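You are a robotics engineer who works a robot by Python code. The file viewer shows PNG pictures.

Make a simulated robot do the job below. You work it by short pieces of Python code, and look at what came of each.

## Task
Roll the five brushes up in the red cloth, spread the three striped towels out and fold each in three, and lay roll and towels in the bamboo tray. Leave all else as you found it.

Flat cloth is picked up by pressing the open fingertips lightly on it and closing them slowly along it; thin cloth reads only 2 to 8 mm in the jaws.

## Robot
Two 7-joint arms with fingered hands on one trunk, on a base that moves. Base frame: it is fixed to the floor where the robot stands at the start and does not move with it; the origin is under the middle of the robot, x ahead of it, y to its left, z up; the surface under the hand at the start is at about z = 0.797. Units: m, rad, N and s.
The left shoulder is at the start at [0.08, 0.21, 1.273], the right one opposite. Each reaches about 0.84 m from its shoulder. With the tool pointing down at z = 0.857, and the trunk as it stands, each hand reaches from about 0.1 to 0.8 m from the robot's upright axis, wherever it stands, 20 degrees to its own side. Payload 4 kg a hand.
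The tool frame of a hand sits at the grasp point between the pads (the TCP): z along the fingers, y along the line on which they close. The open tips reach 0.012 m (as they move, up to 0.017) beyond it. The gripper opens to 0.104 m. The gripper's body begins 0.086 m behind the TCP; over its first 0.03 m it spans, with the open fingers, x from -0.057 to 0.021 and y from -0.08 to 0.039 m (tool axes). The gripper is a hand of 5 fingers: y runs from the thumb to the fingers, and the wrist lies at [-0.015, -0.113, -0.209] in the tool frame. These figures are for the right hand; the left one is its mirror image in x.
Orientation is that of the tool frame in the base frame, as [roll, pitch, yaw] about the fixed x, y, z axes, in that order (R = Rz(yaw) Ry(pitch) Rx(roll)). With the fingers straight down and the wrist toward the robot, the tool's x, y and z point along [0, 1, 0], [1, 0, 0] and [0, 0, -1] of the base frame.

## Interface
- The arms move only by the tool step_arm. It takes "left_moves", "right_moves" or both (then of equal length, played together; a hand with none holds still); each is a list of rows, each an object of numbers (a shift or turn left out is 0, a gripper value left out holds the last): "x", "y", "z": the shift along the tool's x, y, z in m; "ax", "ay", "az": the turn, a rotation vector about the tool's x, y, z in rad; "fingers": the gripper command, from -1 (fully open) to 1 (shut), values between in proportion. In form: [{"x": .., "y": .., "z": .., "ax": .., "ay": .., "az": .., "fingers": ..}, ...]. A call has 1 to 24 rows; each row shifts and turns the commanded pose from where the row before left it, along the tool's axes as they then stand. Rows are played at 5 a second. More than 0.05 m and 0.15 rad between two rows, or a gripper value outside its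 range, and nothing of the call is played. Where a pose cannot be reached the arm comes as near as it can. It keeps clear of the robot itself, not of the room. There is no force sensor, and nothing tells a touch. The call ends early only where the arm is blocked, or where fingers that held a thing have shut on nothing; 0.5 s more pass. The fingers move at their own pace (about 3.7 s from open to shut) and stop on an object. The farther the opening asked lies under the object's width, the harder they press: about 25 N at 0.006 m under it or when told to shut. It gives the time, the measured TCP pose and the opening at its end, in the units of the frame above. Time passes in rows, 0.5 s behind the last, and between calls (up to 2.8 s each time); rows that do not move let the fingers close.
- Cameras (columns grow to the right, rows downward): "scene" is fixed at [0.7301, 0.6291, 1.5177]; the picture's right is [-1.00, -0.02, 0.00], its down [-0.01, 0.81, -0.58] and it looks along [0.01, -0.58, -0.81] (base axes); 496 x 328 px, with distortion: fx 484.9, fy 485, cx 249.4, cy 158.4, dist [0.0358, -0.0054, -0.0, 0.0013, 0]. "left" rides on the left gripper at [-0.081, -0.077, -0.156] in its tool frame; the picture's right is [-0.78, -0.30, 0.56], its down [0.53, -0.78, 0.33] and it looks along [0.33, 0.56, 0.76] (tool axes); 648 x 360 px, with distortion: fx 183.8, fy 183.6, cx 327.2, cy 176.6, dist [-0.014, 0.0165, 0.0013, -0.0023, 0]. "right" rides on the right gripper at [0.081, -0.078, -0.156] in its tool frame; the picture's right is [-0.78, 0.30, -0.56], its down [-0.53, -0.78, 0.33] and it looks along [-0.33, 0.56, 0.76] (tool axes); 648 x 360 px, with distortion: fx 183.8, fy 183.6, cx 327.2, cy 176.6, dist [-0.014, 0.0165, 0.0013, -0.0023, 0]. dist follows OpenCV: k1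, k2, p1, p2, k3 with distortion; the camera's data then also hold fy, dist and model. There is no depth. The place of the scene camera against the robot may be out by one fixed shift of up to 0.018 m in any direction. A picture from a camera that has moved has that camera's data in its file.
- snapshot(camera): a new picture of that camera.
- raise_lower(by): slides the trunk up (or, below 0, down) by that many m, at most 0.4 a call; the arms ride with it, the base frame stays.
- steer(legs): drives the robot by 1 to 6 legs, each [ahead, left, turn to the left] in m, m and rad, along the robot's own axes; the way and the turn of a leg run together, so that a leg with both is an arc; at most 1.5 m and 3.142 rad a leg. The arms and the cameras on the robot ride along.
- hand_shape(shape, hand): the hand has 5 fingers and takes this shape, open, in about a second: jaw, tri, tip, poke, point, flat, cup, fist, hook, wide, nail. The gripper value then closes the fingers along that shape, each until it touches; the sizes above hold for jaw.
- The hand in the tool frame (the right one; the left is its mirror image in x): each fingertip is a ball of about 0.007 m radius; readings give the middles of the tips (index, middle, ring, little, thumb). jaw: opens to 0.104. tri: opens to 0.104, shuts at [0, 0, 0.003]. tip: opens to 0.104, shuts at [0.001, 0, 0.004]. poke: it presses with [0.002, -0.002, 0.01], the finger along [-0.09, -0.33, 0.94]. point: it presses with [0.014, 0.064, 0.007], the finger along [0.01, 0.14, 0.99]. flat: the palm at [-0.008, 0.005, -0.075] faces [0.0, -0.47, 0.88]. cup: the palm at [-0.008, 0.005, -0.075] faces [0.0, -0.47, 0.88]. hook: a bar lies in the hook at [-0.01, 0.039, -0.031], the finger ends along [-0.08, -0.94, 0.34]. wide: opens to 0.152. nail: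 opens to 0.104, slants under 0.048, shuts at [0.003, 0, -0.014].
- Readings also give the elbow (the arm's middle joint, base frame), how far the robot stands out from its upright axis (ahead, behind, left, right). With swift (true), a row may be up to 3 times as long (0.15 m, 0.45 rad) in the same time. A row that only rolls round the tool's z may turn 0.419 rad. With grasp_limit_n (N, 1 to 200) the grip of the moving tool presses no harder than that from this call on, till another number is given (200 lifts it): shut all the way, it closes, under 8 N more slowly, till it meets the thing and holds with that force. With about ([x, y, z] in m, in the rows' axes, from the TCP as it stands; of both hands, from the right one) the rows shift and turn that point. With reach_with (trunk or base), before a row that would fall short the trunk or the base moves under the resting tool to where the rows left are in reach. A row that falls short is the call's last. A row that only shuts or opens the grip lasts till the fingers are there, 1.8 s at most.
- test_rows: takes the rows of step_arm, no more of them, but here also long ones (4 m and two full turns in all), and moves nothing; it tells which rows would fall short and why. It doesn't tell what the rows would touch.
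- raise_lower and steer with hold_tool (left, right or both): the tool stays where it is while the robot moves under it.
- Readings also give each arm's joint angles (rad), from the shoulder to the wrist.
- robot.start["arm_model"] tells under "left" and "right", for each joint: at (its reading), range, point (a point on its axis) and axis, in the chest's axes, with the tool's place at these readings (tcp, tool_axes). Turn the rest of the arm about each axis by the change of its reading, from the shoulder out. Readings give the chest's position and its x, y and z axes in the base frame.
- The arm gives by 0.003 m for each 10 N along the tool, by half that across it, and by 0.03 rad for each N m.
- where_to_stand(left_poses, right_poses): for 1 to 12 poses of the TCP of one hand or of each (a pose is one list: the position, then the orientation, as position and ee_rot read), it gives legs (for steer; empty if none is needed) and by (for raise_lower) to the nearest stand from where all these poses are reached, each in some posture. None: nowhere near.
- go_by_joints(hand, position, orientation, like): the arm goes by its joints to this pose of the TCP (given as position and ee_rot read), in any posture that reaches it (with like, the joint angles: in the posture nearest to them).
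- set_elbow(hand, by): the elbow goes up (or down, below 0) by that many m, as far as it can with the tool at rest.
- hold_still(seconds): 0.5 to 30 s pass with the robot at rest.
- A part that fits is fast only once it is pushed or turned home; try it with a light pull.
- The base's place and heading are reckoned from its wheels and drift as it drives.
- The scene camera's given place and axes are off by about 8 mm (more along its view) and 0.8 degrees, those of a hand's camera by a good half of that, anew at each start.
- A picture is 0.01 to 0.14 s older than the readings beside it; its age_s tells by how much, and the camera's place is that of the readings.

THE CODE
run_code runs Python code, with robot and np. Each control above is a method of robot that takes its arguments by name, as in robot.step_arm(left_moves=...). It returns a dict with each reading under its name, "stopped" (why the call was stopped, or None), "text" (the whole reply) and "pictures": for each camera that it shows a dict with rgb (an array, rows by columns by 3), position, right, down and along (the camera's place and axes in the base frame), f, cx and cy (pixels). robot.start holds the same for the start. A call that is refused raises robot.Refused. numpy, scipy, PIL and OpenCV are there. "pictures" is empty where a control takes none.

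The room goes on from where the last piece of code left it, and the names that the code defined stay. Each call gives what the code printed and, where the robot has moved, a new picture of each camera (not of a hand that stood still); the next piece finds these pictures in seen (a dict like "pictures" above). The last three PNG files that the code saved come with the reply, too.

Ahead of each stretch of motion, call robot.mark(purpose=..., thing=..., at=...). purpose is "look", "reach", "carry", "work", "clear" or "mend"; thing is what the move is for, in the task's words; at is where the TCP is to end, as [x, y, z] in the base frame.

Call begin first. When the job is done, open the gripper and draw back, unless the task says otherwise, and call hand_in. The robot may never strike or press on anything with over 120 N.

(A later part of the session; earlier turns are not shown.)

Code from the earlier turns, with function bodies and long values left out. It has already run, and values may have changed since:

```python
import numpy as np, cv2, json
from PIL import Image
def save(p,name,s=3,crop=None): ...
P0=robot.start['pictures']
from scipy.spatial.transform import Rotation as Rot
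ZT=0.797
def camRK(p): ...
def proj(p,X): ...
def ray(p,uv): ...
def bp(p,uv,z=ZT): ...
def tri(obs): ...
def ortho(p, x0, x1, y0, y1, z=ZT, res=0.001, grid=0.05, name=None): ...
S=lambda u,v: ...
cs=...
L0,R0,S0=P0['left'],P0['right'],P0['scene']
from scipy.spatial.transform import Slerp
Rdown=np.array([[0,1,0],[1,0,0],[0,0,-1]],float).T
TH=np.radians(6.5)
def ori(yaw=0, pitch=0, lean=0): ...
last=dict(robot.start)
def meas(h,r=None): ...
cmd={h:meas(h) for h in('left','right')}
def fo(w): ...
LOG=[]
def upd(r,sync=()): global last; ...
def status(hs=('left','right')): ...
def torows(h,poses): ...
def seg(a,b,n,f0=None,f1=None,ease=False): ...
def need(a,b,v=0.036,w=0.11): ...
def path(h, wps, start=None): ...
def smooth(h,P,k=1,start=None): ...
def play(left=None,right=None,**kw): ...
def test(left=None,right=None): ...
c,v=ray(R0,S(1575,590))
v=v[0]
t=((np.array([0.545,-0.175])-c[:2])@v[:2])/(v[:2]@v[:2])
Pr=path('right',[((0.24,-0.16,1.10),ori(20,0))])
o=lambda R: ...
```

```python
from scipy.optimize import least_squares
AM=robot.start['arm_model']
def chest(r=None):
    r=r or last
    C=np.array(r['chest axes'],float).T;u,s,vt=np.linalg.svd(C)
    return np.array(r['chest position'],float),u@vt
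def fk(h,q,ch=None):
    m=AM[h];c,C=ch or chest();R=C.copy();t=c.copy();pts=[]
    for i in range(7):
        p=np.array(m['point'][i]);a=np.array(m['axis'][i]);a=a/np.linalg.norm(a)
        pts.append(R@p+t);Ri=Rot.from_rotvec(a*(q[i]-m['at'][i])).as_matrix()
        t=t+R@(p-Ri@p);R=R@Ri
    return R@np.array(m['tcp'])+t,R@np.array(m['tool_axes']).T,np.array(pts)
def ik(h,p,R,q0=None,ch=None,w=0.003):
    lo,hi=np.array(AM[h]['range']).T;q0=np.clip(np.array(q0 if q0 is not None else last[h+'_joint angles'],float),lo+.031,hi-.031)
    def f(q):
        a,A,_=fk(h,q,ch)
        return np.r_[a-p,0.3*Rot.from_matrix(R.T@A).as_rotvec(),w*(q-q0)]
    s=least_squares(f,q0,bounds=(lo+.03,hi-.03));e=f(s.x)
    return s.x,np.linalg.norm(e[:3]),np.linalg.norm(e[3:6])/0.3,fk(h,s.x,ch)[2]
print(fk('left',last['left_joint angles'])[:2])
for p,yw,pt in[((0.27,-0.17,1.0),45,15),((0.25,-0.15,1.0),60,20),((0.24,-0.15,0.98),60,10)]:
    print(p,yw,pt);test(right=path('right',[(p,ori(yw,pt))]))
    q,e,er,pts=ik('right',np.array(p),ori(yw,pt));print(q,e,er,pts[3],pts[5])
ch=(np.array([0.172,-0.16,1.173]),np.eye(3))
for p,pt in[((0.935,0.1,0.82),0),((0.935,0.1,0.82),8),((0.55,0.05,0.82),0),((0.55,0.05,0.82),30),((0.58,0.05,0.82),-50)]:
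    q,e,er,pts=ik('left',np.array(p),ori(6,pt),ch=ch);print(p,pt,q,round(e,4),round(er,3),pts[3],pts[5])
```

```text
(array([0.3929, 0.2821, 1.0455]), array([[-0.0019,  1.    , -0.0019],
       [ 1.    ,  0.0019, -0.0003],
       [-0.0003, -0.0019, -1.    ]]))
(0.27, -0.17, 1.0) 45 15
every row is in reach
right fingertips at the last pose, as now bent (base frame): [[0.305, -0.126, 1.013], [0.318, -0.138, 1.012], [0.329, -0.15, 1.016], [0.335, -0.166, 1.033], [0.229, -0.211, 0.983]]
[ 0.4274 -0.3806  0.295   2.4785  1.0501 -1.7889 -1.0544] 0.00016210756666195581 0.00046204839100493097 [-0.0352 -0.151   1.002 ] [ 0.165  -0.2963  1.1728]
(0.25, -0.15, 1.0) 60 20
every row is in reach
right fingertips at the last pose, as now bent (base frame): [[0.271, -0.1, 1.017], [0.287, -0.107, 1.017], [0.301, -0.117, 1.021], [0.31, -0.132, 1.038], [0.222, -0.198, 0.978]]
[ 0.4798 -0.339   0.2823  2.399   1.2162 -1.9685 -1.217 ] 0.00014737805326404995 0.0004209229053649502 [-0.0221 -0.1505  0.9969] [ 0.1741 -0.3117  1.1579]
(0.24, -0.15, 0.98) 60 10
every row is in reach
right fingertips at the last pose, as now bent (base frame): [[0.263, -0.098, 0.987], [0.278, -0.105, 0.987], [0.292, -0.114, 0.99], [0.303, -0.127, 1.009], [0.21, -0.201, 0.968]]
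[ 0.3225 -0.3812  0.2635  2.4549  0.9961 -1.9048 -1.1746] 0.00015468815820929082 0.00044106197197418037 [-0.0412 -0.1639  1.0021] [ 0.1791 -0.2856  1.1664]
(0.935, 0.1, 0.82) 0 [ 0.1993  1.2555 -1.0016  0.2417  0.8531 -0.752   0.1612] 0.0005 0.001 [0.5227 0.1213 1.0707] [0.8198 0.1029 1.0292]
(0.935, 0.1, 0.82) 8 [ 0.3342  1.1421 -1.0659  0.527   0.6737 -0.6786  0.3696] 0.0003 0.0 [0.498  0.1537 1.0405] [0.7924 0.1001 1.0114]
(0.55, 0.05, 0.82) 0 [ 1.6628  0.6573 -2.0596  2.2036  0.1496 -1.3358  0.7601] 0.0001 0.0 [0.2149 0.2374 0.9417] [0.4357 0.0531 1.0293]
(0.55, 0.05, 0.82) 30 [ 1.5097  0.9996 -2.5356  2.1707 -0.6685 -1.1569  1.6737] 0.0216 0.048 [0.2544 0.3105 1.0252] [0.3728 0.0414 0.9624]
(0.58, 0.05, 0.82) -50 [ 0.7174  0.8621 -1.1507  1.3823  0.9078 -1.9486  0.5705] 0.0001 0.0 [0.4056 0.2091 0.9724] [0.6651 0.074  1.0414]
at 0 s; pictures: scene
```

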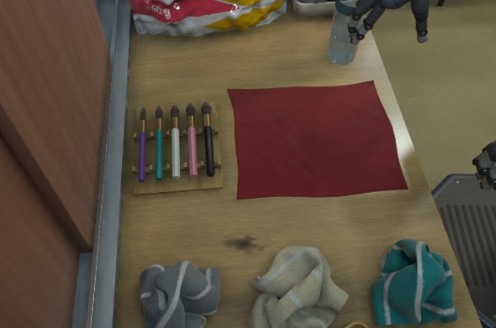

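```python
robot.mark(purpose="reach",thing="brushes",at=[0.555,0.113,0.945])
play(right=seg(cmd['right'],(np.array([0.25,-0.15,1.0]),ori(55,18)),10,ease=True));status()
r=upd(robot.steer(legs=[[0.16,-0.17,0.0]]),sync=('left','right'));print(r['text'])
r=upd(robot.raise_lower(by=-0.1),sync=('left','right'));status()
```

```text
left p [0.3952 0.2826 1.0449] err mm [ 0.  -0.3  0.3] rot [ 0.1 -0.   0. ] open 0.1038 elbow [0.096, 0.403, 1.043] q [1.395, 0.724, -1.164, 2.26, 0.712, -1.716, 0.326]
right p [ 0.249  -0.1508  1.0003] err mm [-1.  -0.8  0.3] rot [-0.  -0.2  0.1] open 0.1038 elbow [-0.044, -0.146, 1.007] q [0.433, -0.417, 0.323, 2.459, 1.178, -1.876, -1.189]
t 3.1 stopped None chest [0.0013, 0.0008, 1.2733]
clock: 5.5
left_position: [0.5559, 0.11, 1.045]
left_ee_rot: [-3.138, 0.002, 1.571]
left_opening: 0.1038
left_shape: jaw
left_fingertips: [[-0.006, 0.0582, 0.0027], [0.0115, 0.0595, 0.0038], [0.0279, 0.0597, -0.0005], [0.0435, 0.0573, -0.0195], [0.0, -0.0588, 0.0025]]
left_joint angles: [1.395, 0.724, -1.164, 2.26, 0.714, -1.716, 0.326]
left_elbow: [0.257, 0.231, 1.043]
right_position: [0.4087, -0.3233, 0.9999]
right_ee_rot: [2.827, 0.002, 2.527]
right_opening: 0.1038
right_shape: jaw
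right_fingertips: [[0.006, 0.0585, 0.0027], [-0.0116, 0.0591, 0.004], [-0.0284, 0.0592, 0.0001], [-0.0426, 0.0577, -0.0187], [0.0005, -0.0596, 0.002]]
right_joint angles: [0.433, -0.415, 0.326, 2.457, 1.18, -1.878, -1.189]
right_elbow: [0.117, -0.318, 1.007]
trunk travel left (down, up): [-0.648, 0.192]
robot x, y, heading: [0.162, -0.17, -0.003]
stands out: [0.47, 0.27, 0.48, 0.36]
chest position: [0.1615, -0.171, 1.2733]
chest axes: [[1.0, -0.0018, -0.0011], [0.0018, 1.0, -0.0005], [0.0011, 0.0005, 1.0]]
left p [0.5559 0.1099 0.9456] err mm [0. 0. 0.] rot [0. 0. 0.] open 0.1038 elbow [0.257, 0.231, 0.944] q [1.393, 0.723, -1.164, 2.26, 0.712, -1.716, 0.326]
right p [ 0.4088 -0.3233  0.9009] err mm [0. 0. 0.] rot [0. 0. 0.] open 0.1038 elbow [0.117, -0.318, 0.907] q [0.433, -0.414, 0.325, 2.457, 1.18, -1.88, -1.185]
t 7.2 stopped None chest [0.1612, -0.1708, 1.1738]
at 7 s; pictures: scene, right, left
```

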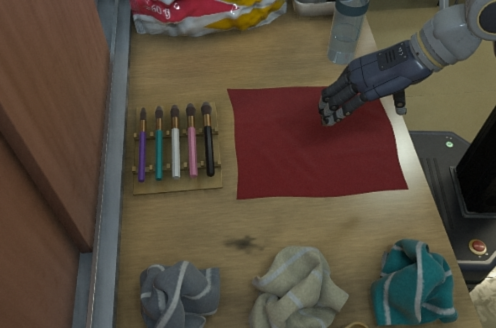

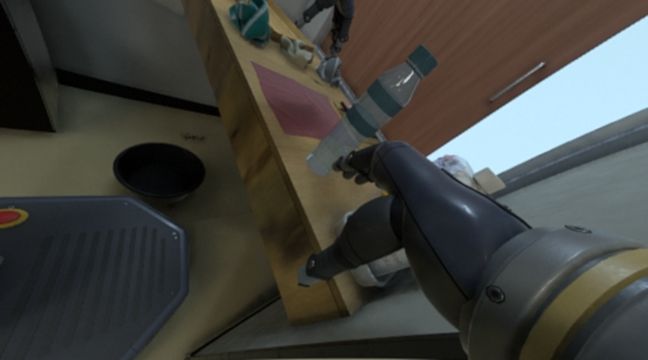

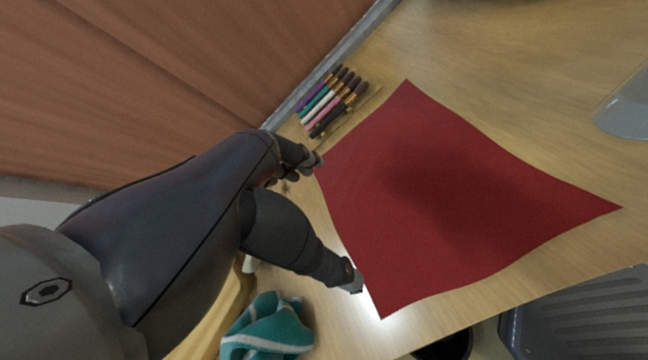

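```python
def snap(c,n=4):
    ps=[]
    for i in range(n):
        r=robot.snapshot(camera=c);ps.append(r['pictures'][c])
    p=dict(ps[-1]);p['rgb']=np.mean([q['rgb'].astype(float) for q in ps],0).round().astype(np.uint8)
    p['st']=dict(last);return p
S1,L1,R1=snap('scene'),snap('left'),snap('right')
robot.mark(purpose="reach",thing="black brush",at=[0.812,0.085,0.82])
a=cmd['left'];b=(np.array([0.808,0.085,0.868]),ori(6.5,0))
P=seg(a,b,13,None,fo(0.026),ease=True)
play(left=P);status(['left']);print(last['left_fingertips'])
S2,L2=snap('scene'),snap('left')
save(S2,'a.png',6,(110,50,330,220));save(L2,'b.png',4,(160,0,600,330));save(S1,'c.png',6,(290,40,496,200))
```

```text
left p [0.8073 0.0848 0.8676] err mm [-0.7 -0.2 -0.4] rot [-0.  -0.1  0. ] open 0.0276 elbow [0.424, 0.201, 1.0] q [0.656, 0.986, -1.056, 1.251, 0.545, -1.21, 0.489]
t 10.9 stopped None chest [0.1622, -0.171, 1.1732]
[[-0.0056, 0.02, 0.0047], [0.0108, 0.0199, 0.004], [0.0268, 0.0212, -0.0008], [0.042, 0.0219, -0.0121], [0.0007, -0.0216, 0.0035]]
at 11 s; pictures: scene, left, a.png, b.png, c.png
```

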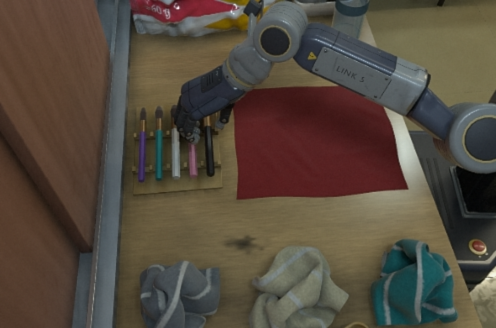

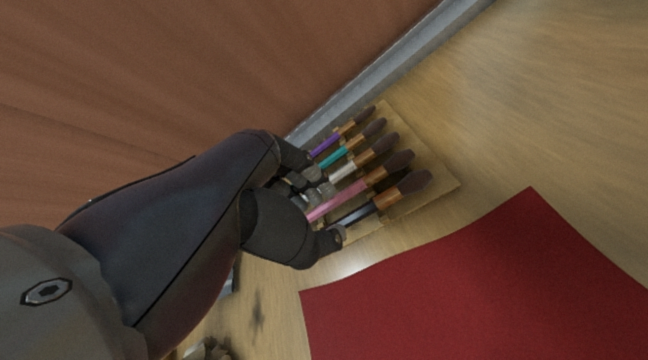

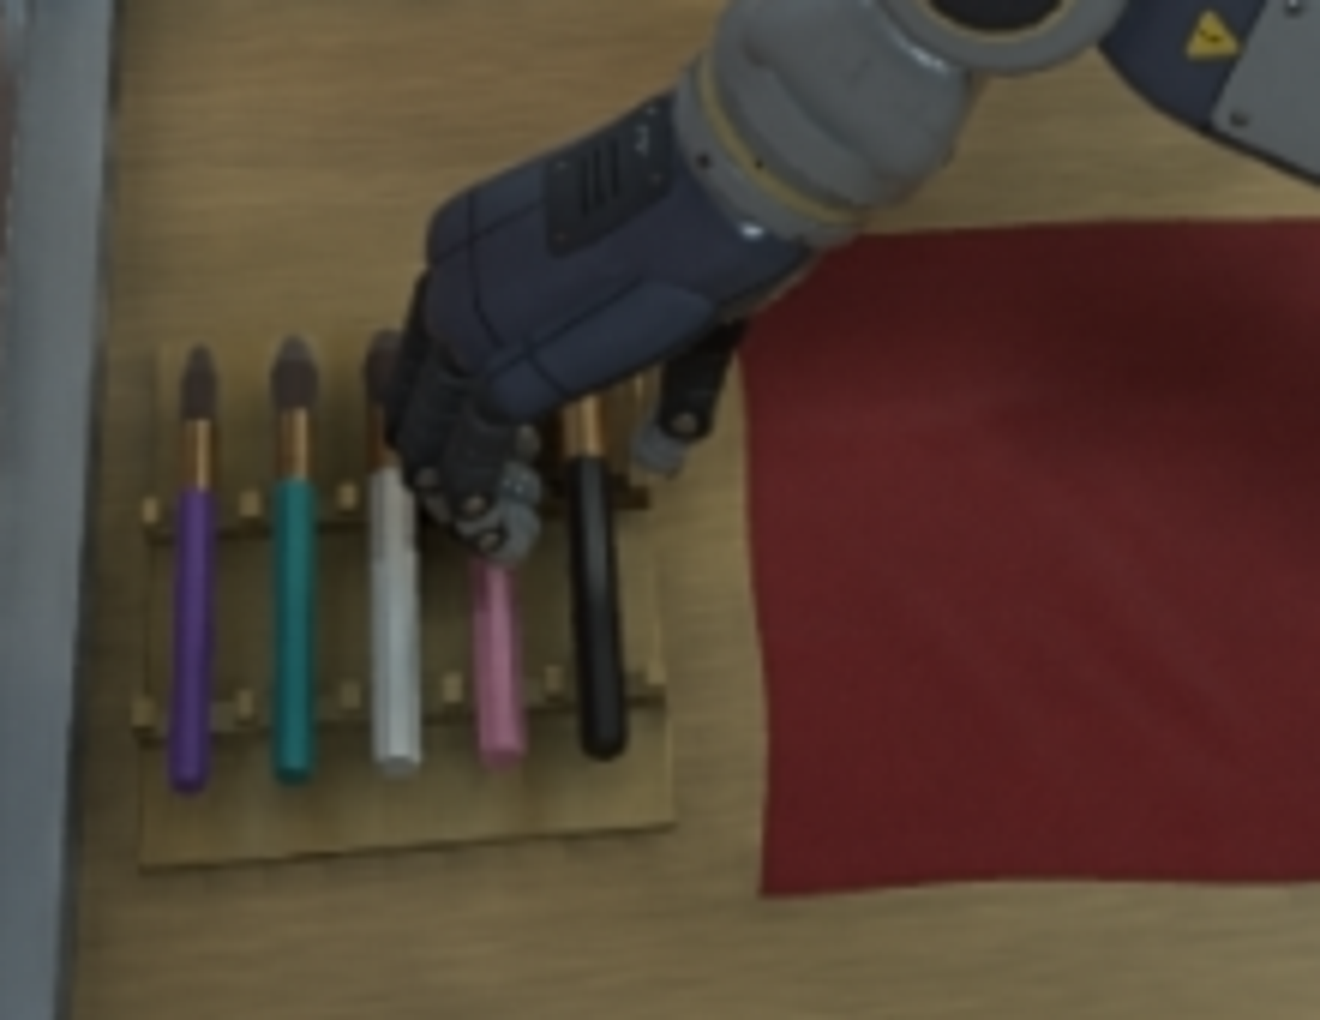

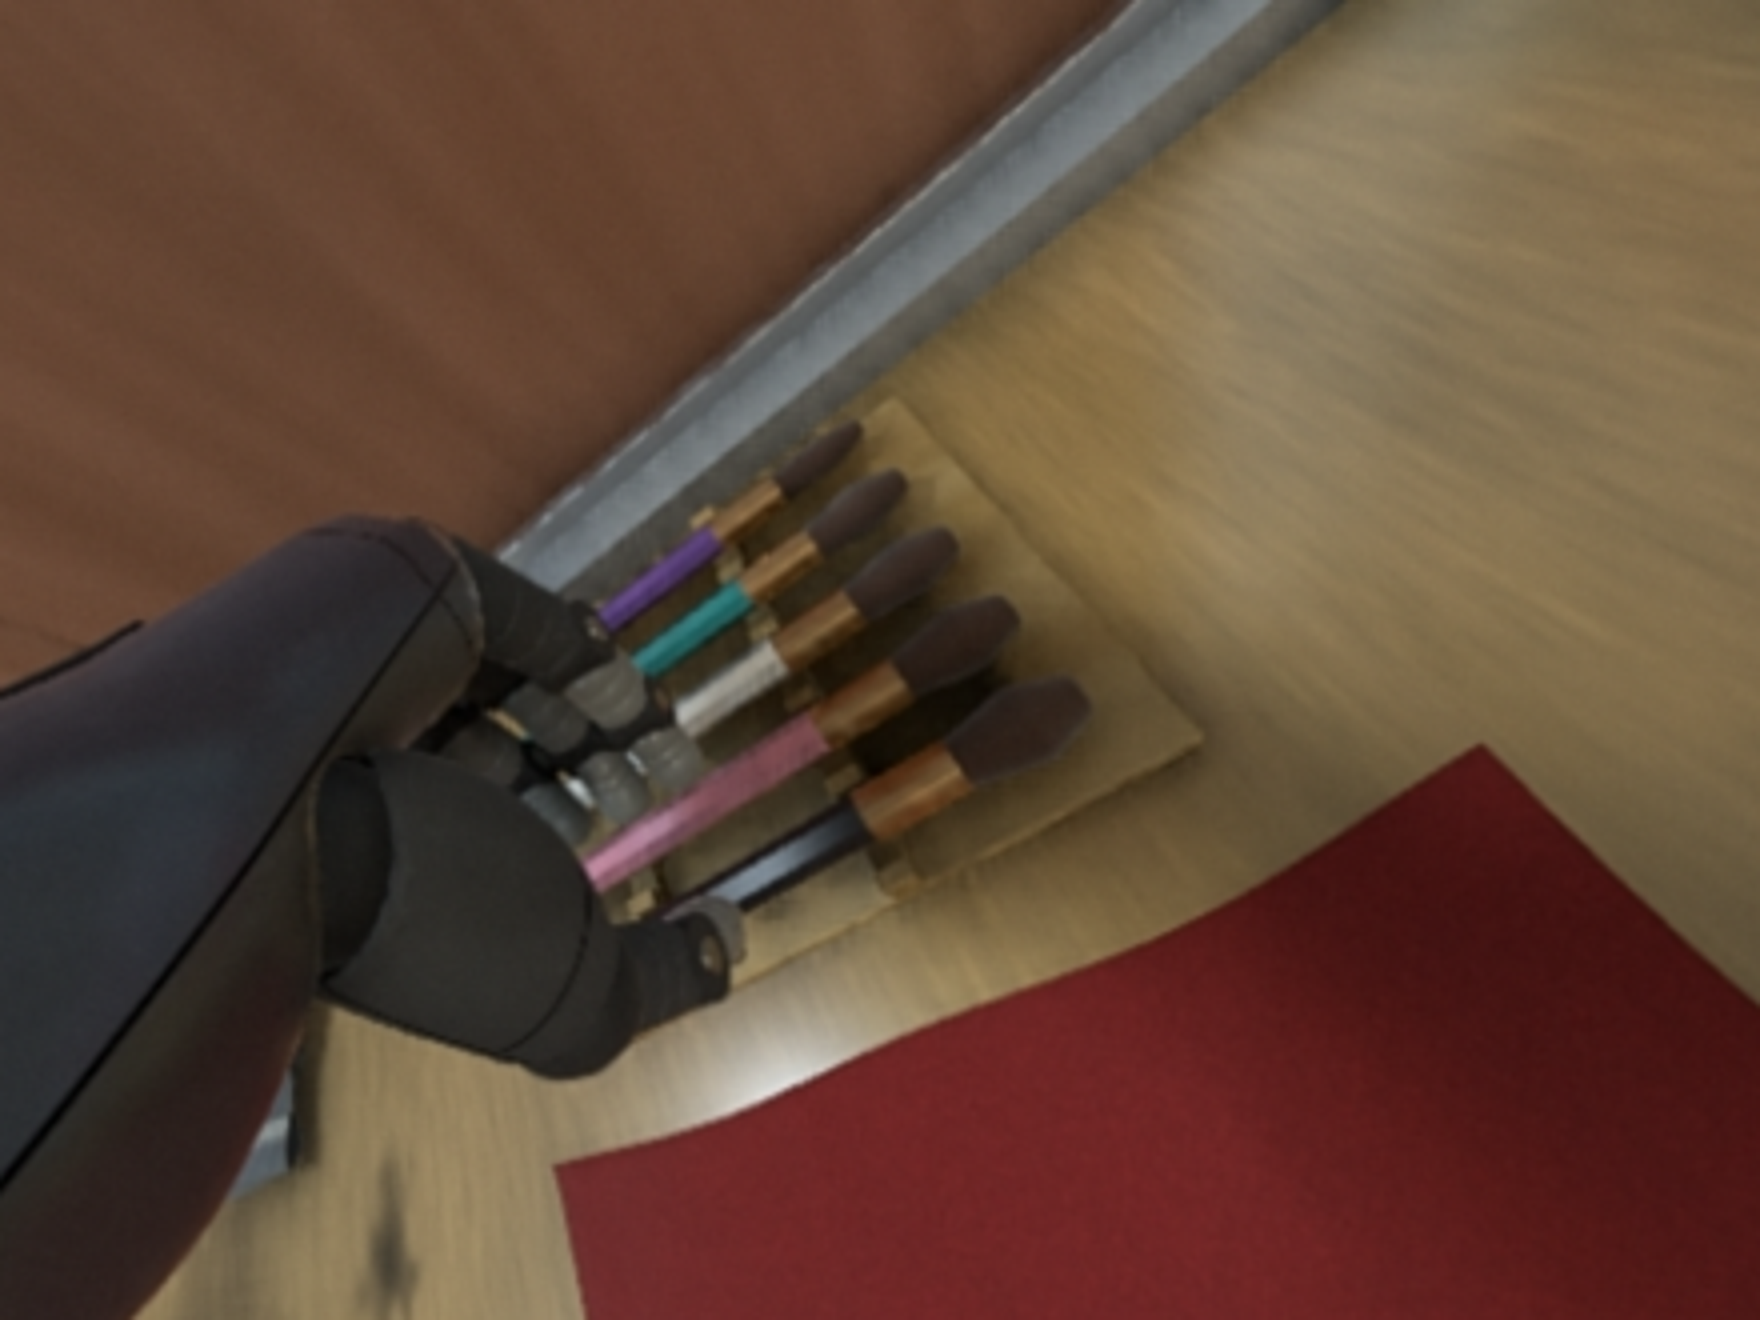

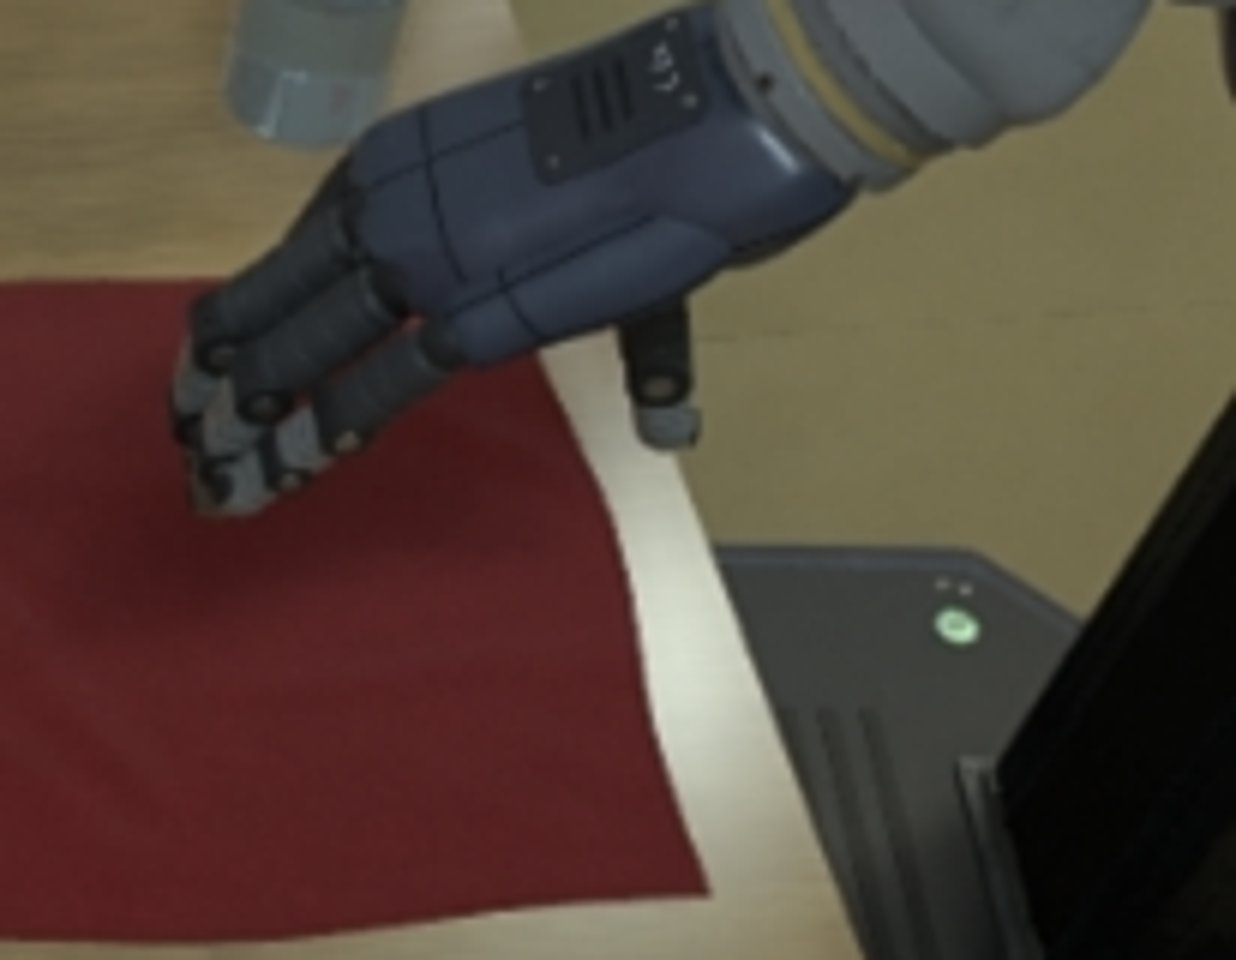

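```python
def Z(u,v,s,x0=0,y0=0): return ((u+.5)/s-.5+x0,(v+.5)/s-.5+y0)
def redcorner(p,uv,R=11):
    im=p['rgb'].astype(np.float32);f=(im[...,0]-im[...,1])/(im[...,0]+im[...,1]+10)
    x0,y0=int(uv[0])-16,int(uv[1])-16
    x0=max(x0,0);y0=max(y0,0)
    g=im[y0:y0+33,x0:x0+33,1];g=cv2.resize(g,None,fx=8,fy=8,interpolation=cv2.INTER_CUBIC)
    ff=cv2.resize(f[y0:y0+33,x0:x0+33],None,fx=8,fy=8,interpolation=cv2.INTER_CUBIC)
    th=(np.median(g[ff>0.3])+np.median(g[ff<0.15]))/2
    cs=cv2.findContours((g<th).astype(np.uint8),cv2.RETR_LIST,cv2.CHAIN_APPROX_NONE)[0]
    c=max(cs,key=len)[:,0].astype(float);c=(c+.5)/8-.5+[x0,y0]
    i=np.argmin(np.linalg.norm(c-uv,axis=1));c=np.roll(c,len(c)//2-i,0);m=len(c)//2
    A=np.zeros((2,2));b=np.zeros(2)
    for part in(c[max(0,m-110):m],c[m:m+110]):
        d=np.linalg.norm(part-c[m],axis=1);q=part[(d>2.5)&(d<R)]
        mu=q.mean(0);n=np.linalg.svd(q-mu)[2][1];A+=np.outer(n,n);b+=n*(n@mu)
    return tuple(np.linalg.solve(A,b))
OBS=[] # (camkey,pic,epoch,name,uv,sigma)
for k,(a,b,c) in cs.items():
    for ck,p,ep,uv in(('scene',S1,1,S(*a)),('left',L0,0,S(*b)),('right',R0,0,S(*c))):
        w=redcorner(p,uv);print(k,ck,np.round(uv,1),np.round(w,1));OBS.append((ck,p,ep,k,w,0.5))
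for k,p,uv in(('farR',L1,(406,79)),('nearR',L1,(623,208)),('nearL',L1,(381,319)),('farR',L2,Z(1482,742,4,160)),('farL',L2,Z(555,1166,4,160))):
    w=redcorner(p,uv);print(k,np.round(uv,1),np.round(w,1));OBS.append(('left',p,1,k,w,0.5))
save(L1,'a.png',8,(270,40,430,200));save(S1,'b.png',10,(120,90,240,205));save(R1,'c.png',6,(210,0,460,200))
```

```text
farR scene [227.   88.7] [226.4  88.5]
farR left [444.  28.] [443.5  27.6]
farR right [331.7 120.3] [331.7 120. ]
numpy/_core/fromnumeric.py:3860: RuntimeWarning: Mean of empty slice.
  return _methods._mean(a, axis=axis, dtype=dtype,
numpy/_core/_methods.py:144: RuntimeWarning: invalid value encountered in divide
  ret = ret.dtype.type(ret / rcount)
Traceback (most recent call last):
  File "code8", line 21, in <module>
    w=redcorner(p,uv);print(k,ck,np.round(uv,1),np.round(w,1));OBS.append((ck,p,ep,k,w,0.5))
  File "code8", line 11, in redcorner
    c=max(cs,key=len)[:,0].astype(float);c=(c+.5)/8-.5+[x0,y0]
      ~~~^^^^^^^^^^^^
ValueError: max() iterable argument is empty
at 11 s; pictures: none, as the robot has not moved
```

```python
OBS=[]
for k,(a,b,c) in cs.items():
    for ck,p,ep,uv in(('scene',S0,1,S(*a)),('left',L0,0,S(*b)),('right',R0,0,S(*c))):
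        w=redcorner(p,uv);print(k,ck,np.round(uv,1),np.round(w,1));OBS.append((ck,p,ep,k,w,0.5))
for k,p,uv in(('farR',L1,(406,79)),('nearR',L1,(623,208)),('nearL',L1,(381,319)),('farR',L2,Z(1482,742,4,160)),('farL',L2,Z(555,1166,4,160))):
    w=redcorner(p,uv);print(k,np.round(uv,1),np.round(w,1));OBS.append(('left',p,1,k,w,0.5))
save(L1,'a.png',8,(270,40,430,200));save(S1,'b.png',10,(120,90,240,205));save(R1,'c.png',6,(210,0,460,200))
```

```text
farR scene [227.   88.7] [226.3  88.5]
farR left [444.  28.] [443.5  27.6]
farR right [331.7 120.3] [331.7 120. ]
nearR scene [373.  80.] [372.6  79.9]
nearR left [604.3  69.3] [605.1  69.4]
nearR right [294.3 242.3] [293.9 242.8]
nearL scene [408.  188.7] [408.1 188.8]
nearL left [437.3 179.7] [436.9 179.7]
nearL right [ 75.7 170.3] [ 75.2 170.3]
farL scene [236.7 199. ] [236.1 199.4]
farL left [362. 104.] [360.6 103.2]
farL right [224.3  43.3] [224.3  43.2]
farR [406  79] [405.7  77.8]
nearR [623 208] [623.5 207. ]
nearL [381 319] [380.5 319.4]
farR [530.1 185.1] [529.9 185.1]
farL [298.4 291.1] [297.8 290.7]
at 11 s; pictures: a.png, b.png, c.png
```

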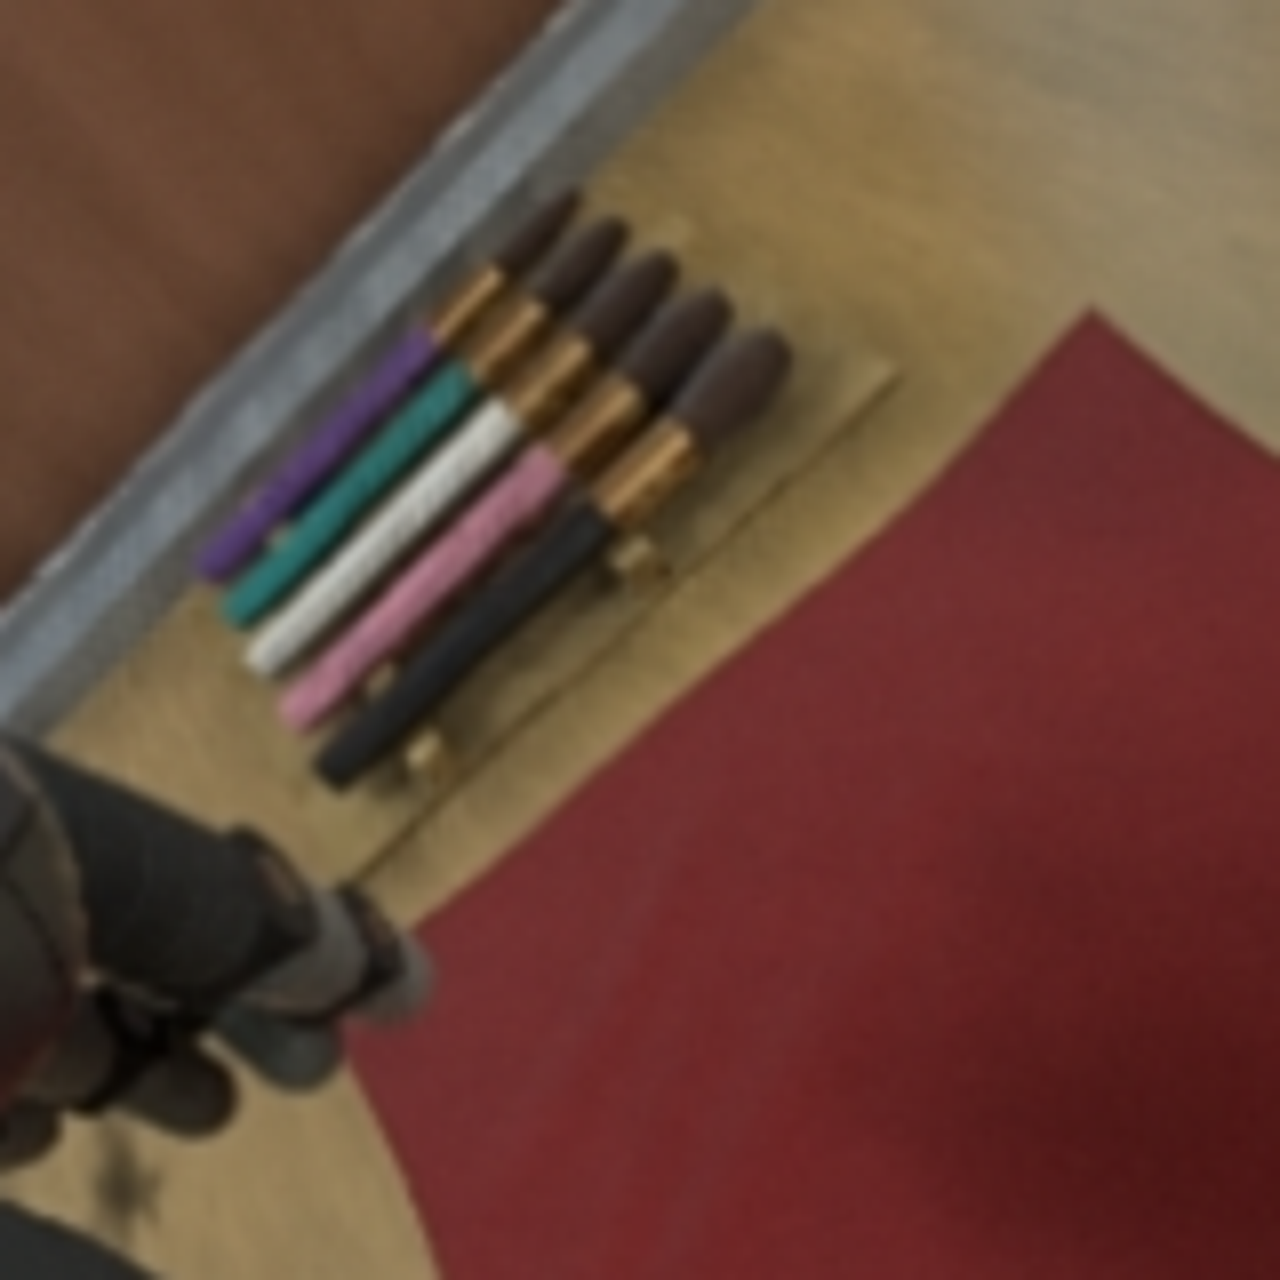

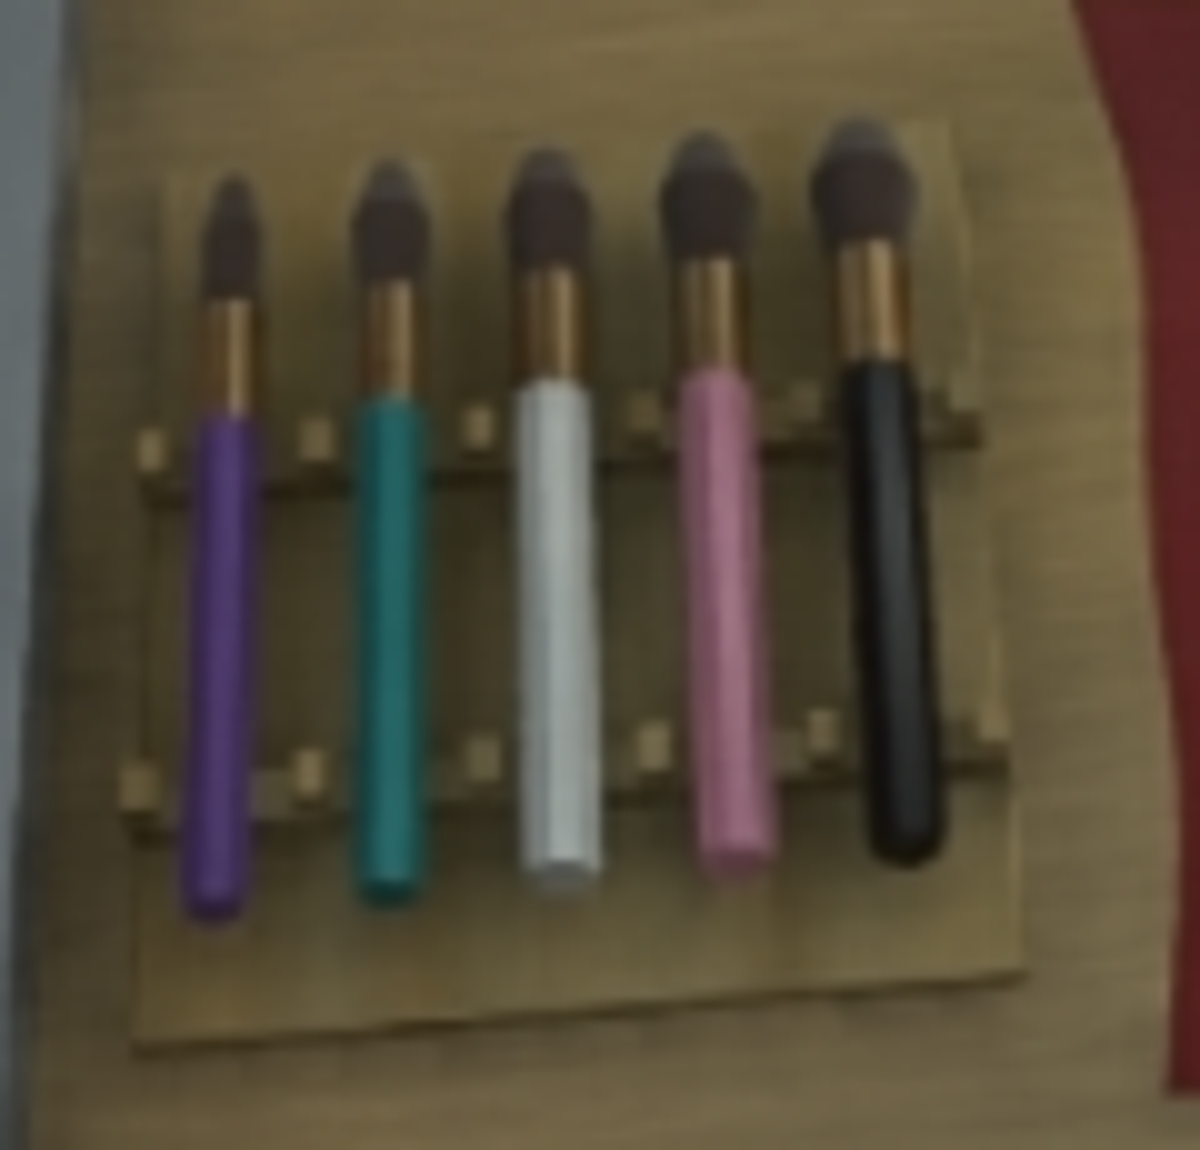

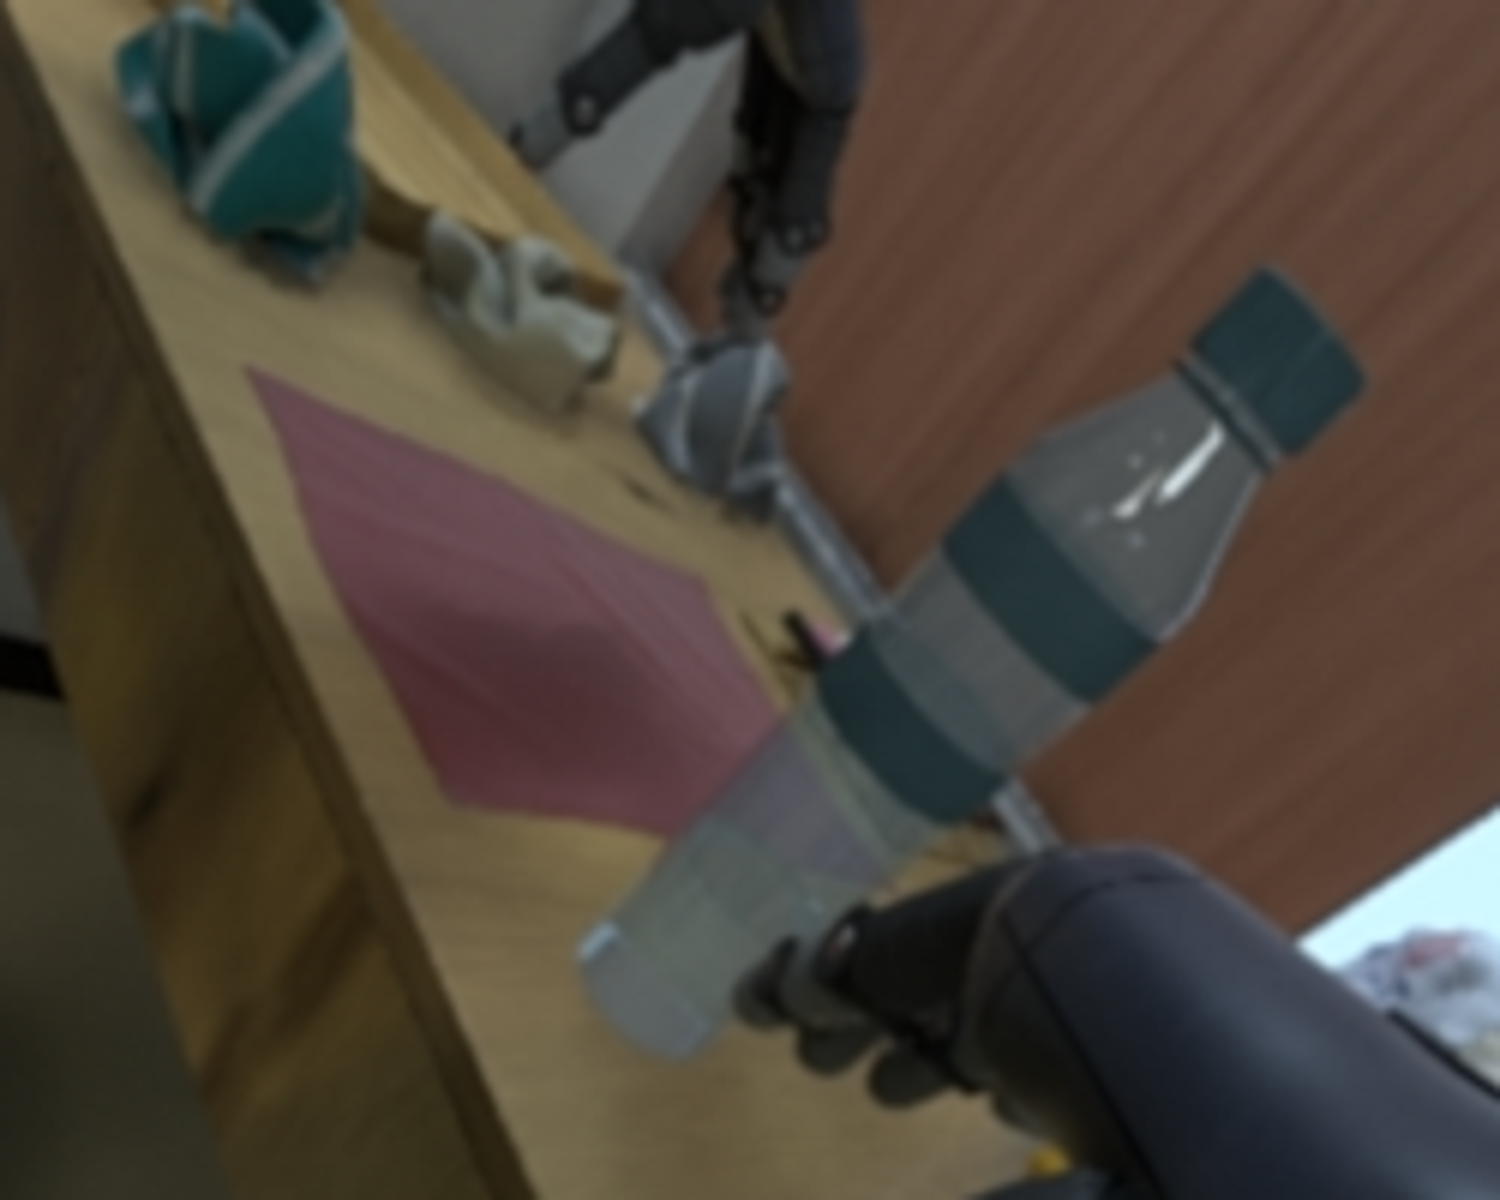

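```python
names=['black','pink','white','teal','purple']
OBS=OBS[:17]
sj=[(878,382),(716,388),(553,398),(391,412),(228,428)]  # handle/ferrule junction on the axis
sh=[(870,262),(712,276),(550,284),(390,296),(230,312)]
se=[(908,850),(738,865),(562,878),(389,893),(213,910)]
l1j=[(603,512),(553,458),(508,412),(466,372),(430,338)]
l1h=[(688,435),(632,385),(584,342),(540,303),(497,272)]
l1e=[(330,778),(293,718),(258,664),(230,613),(206,570)]
l2j=[(862,818),(818,730),(777,658),(742,594),(712,539)]
l2h=[(960,765),(900,680),(853,607),(813,545),(777,490)]
for i,n in enumerate(names):
    for sfx,a,b,c in(('J',sj,l1j,l2j),('H',sh,l1h,l2h),('E',se,l1e,None)):
        OBS.append(('scene',S1,1,n+sfx,Z(*a[i],10,120,90),0.8));OBS.append(('left',L1,1,n+sfx,Z(*b[i],8,270,40),0.7))
        if c: OBS.append(('left',L2,1,n+sfx,Z(*c[i],4,160,0),0.9))
OBS+=[('left',L1,1,'brd',Z(900,370,8,270,40),0.8),('left',L2,1,'brd',Z(1203,737,4,160,0),0.8),('scene',S1,1,'brd',Z(947,118,10,120,90),0.8)]
OBS+=[('right',R1,1,'nearL',Z(244,366,6,210,0),0.7),('right',R1,1,'nearR',Z(450,803,6,210,0),0.7),('right',R1,1,'farL',Z(703,578,6,210,0),0.8)]
def tipw(h,i,st):
    p,R=meas(h,st);return p+R@np.array(st[h+'_fingertips'][i])
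FIX=[('scene',S1,1,tipw('left',4,S1['st']),Z(667,422,6,290,40),1.0),('scene',S2,1,tipw('left',4,S2['st']),Z(660,450,6,110,50),1.0),
 ('scene',S0,0,tipw('right',4,robot.start),S(1267,112),1.2),
 ('left',L1,1,tipw('left',0,L1['st']),Z(385,972,8,270,40),1.2),('left',L1,1,tipw('left',1,L1['st']),Z(298,1042,8,270,40),1.2),('left',L1,1,tipw('left',2,L1['st']),Z(190,1092,8,270,40),1.2),
 ('left',L2,1,tipw('left',0,L2['st']),Z(668,762,4,160,0),1.5),('left',L2,1,tipw('left',1,L2['st']),Z(615,790,4,160,0),1.5),('left',L2,1,tipw('left',4,L2['st']),Z(715,928,4,160,0),2),
 ('right',R1,1,tipw('right',0,R1['st']),Z(768,993,6,210,0),1.2),('right',R1,1,tipw('right',1,R1['st']),Z(830,1040,6,210,0),1.2),('right',R1,1,tipw('right',2,R1['st']),Z(900,1075,6,210,0),1.2),
 ('right',R1,1,tipw('left',4,R1['st']),Z(540,140,6,210,0),1.5)]
def corr(p,d):
    R,K,ds,c=camRK(p);q=dict(p)
    q['position']=c+R.T@d[:3];R2=Rot.from_rotvec(d[3:6]).as_matrix()@R
    q['right'],q['down'],q['along']=R2;return q
def drift(X,e):
    R=Rot.from_euler('z',e[2]).as_matrix();return R@(X-[0.6,0,0])+[0.6+e[0],e[1],0]
pn=sorted(set(o[3] for o in OBS))
X0=np.array([tri([(o[1],o[4]) for o in OBS if o[3]==n])[0] for n in pn])
def res(x,verbose=False):
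    D={'scene':x[:6],'left':x[6:12],'right':x[12:18]};e=x[18:21];zt=x[21];X=dict(zip(pn,x[22:].reshape(-1,3)));r=[]
    cache={}
    def C(ck,p):
        if id(p) not in cache: cache[id(p)]=corr(p,D[ck])
        return cache[id(p)]
    for ck,p,ep,n,uv,s in OBS:
        Y=X[n] if ep==1 else drift(X[n],e)
        d=proj(C(ck,p),Y)-uv;r+=list(d/s)
        if verbose and np.abs(d).max()>1: print(ck,ep,n,d.round(1))
    for ck,p,ep,Y,uv,s in FIX:
        if ep==0: Y=2*Y-drift(Y,e)
        d=proj(C(ck,p),Y)-uv;r+=list(d/s)
        if verbose: print('fix',ck,d.round(1))
    r+=list(x[:3]/0.012)+list(x[3:6]/0.01)+list(x[6:9]/0.003)+list(x[9:12]/0.006)+list(x[12:15]/0.003)+list(x[15:18]/0.006)+list(e/[0.005,0.005,0.008])+[(zt-0.799)/0.004]
    r+=[(X[k][2]-zt)/0.0007 for k in cs]
    return np.array(r)
sol=least_squares(res,np.r_[np.zeros(21),0.798,X0.ravel()],loss='soft_l1',x_scale=0.01)
res(sol.x,True);print(sol.x[:22]);XP=dict(zip(pn,sol.x[22:].reshape(-1,3)))
for k,v in XP.items(): print(k,v)
CAL={'scene':sol.x[:6].copy(),'left':sol.x[6:12].copy(),'right':sol.x[12:18].copy()}
```

```text
right 1 nearL [-0.1 -1. ]
fix scene [-0.5  0.1]
fix scene [-0.6  0.5]
fix scene [-0.7  0.9]
fix left [-0.4  0.4]
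fix left [-0.9 -0.2]
fix left [-0.4 -0.1]
fix left [1.8 0.3]
fix left [2.1 1.4]
fix left [-2.   0.8]
fix right [ 0.2 -0. ]
fix right [0.2 0.1]
fix right [0.6 0.5]
fix right [-0.6  1.6]
[-0.0031 -0.0103  0.0058  0.0028 -0.0111  0.0078 -0.0009  0.0045  0.0188
 -0.0031 -0.0038 -0.0004 -0.0007 -0.      0.0023  0.0019  0.0076  0.0033
  0.0004  0.0018  0.0027  0.7982]
blackE [0.7988 0.1554 0.8171]
blackH [0.814  0.0245 0.819 ]
blackJ [0.8111 0.0532 0.8192]
brd [ 0.8028 -0.0269  0.8017]
farL [0.7532 0.1932 0.7986]
farR [ 0.7823 -0.0674  0.7981]
nearL [0.4523 0.1634 0.7976]
nearR [ 0.481  -0.0981  0.7984]
pinkE [0.828  0.1594 0.8181]
pinkH [0.8432 0.029  0.82  ]
pinkJ [0.8403 0.0561 0.8202]
purpleE [0.9169 0.1704 0.8176]
purpleH [0.9317 0.0403 0.8187]
purpleJ [0.928  0.0681 0.8194]
tealE [0.8872 0.1669 0.8189]
tealH [0.902  0.0361 0.8195]
tealJ [0.8986 0.0641 0.8205]
whiteE [0.8578 0.1635 0.8191]
whiteH [0.8726 0.0325 0.8199]
whiteJ [0.8693 0.0601 0.8207]
at 11 s; pictures: none, as the robot has not moved
```

```python
_snap=snap
def snap(c,n=4):
    p=_snap(c,n);q=corr(p,CAL[c]);q['raw']=p;return q
ZT=0.797
YW=6.5;U=np.array([np.cos(TH),np.sin(TH),0]);V=np.array([-np.sin(TH),np.cos(TH),0]);UP=np.array([0,0,1.])
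BR={}
for n in names:
    J,E,H=XP[n+'J'],XP[n+'E'],XP[n+'H'];g=J+(E-J)*0.30;g[2]=0.8193;BR[n]=g;print(n,g)
Rp=ori(YW,18)
def tcp_for(axis,R,dy=0.): return axis-R@np.array([0,dy,0.002])
g=tcp_for(BR['black'],Rp,0.003)
robot.mark(purpose="reach",thing="black brush",at=g.tolist())
P=path('left',[(g+[0,0,0.026],Rp,0.021,4),(g+[0,0,0.010],Rp,None,2),(g,Rp,None,3)])
play(left=P);status(['left']);print(last['left_fingertips'])
S3,L3=snap('scene'),snap('left')
save(S3,'a.png',8,(130,70,280,200));save(L3,'b.png',5,(220,80,480,320))
```

```text
black [0.8074 0.0838 0.8193]
pink [0.8366 0.0871 0.8193]
white [0.8658 0.0911 0.8193]
teal [0.8952 0.0949 0.8193]
purple [0.9247 0.0988 0.8193]
left p [0.8032 0.0831 0.8201] err mm [-0.7 -0.3 -0.2] rot [ 0.1  0.  -0.1] open 0.0201 elbow [0.353, 0.186, 0.937] q [0.824, 0.688, -1.178, 1.398, 0.129, -0.834, 0.623]
t 13.1 stopped None chest [0.162, -0.171, 1.1737]
[[-0.006, 0.0165, 0.0035], [0.0106, 0.0169, 0.0033], [0.0272, 0.0184, 0.0003], [0.0424, 0.0198, -0.0117], [-0.0003, -0.0179, 0.0029]]
at 13 s; pictures: scene, left, a.png, b.png
```

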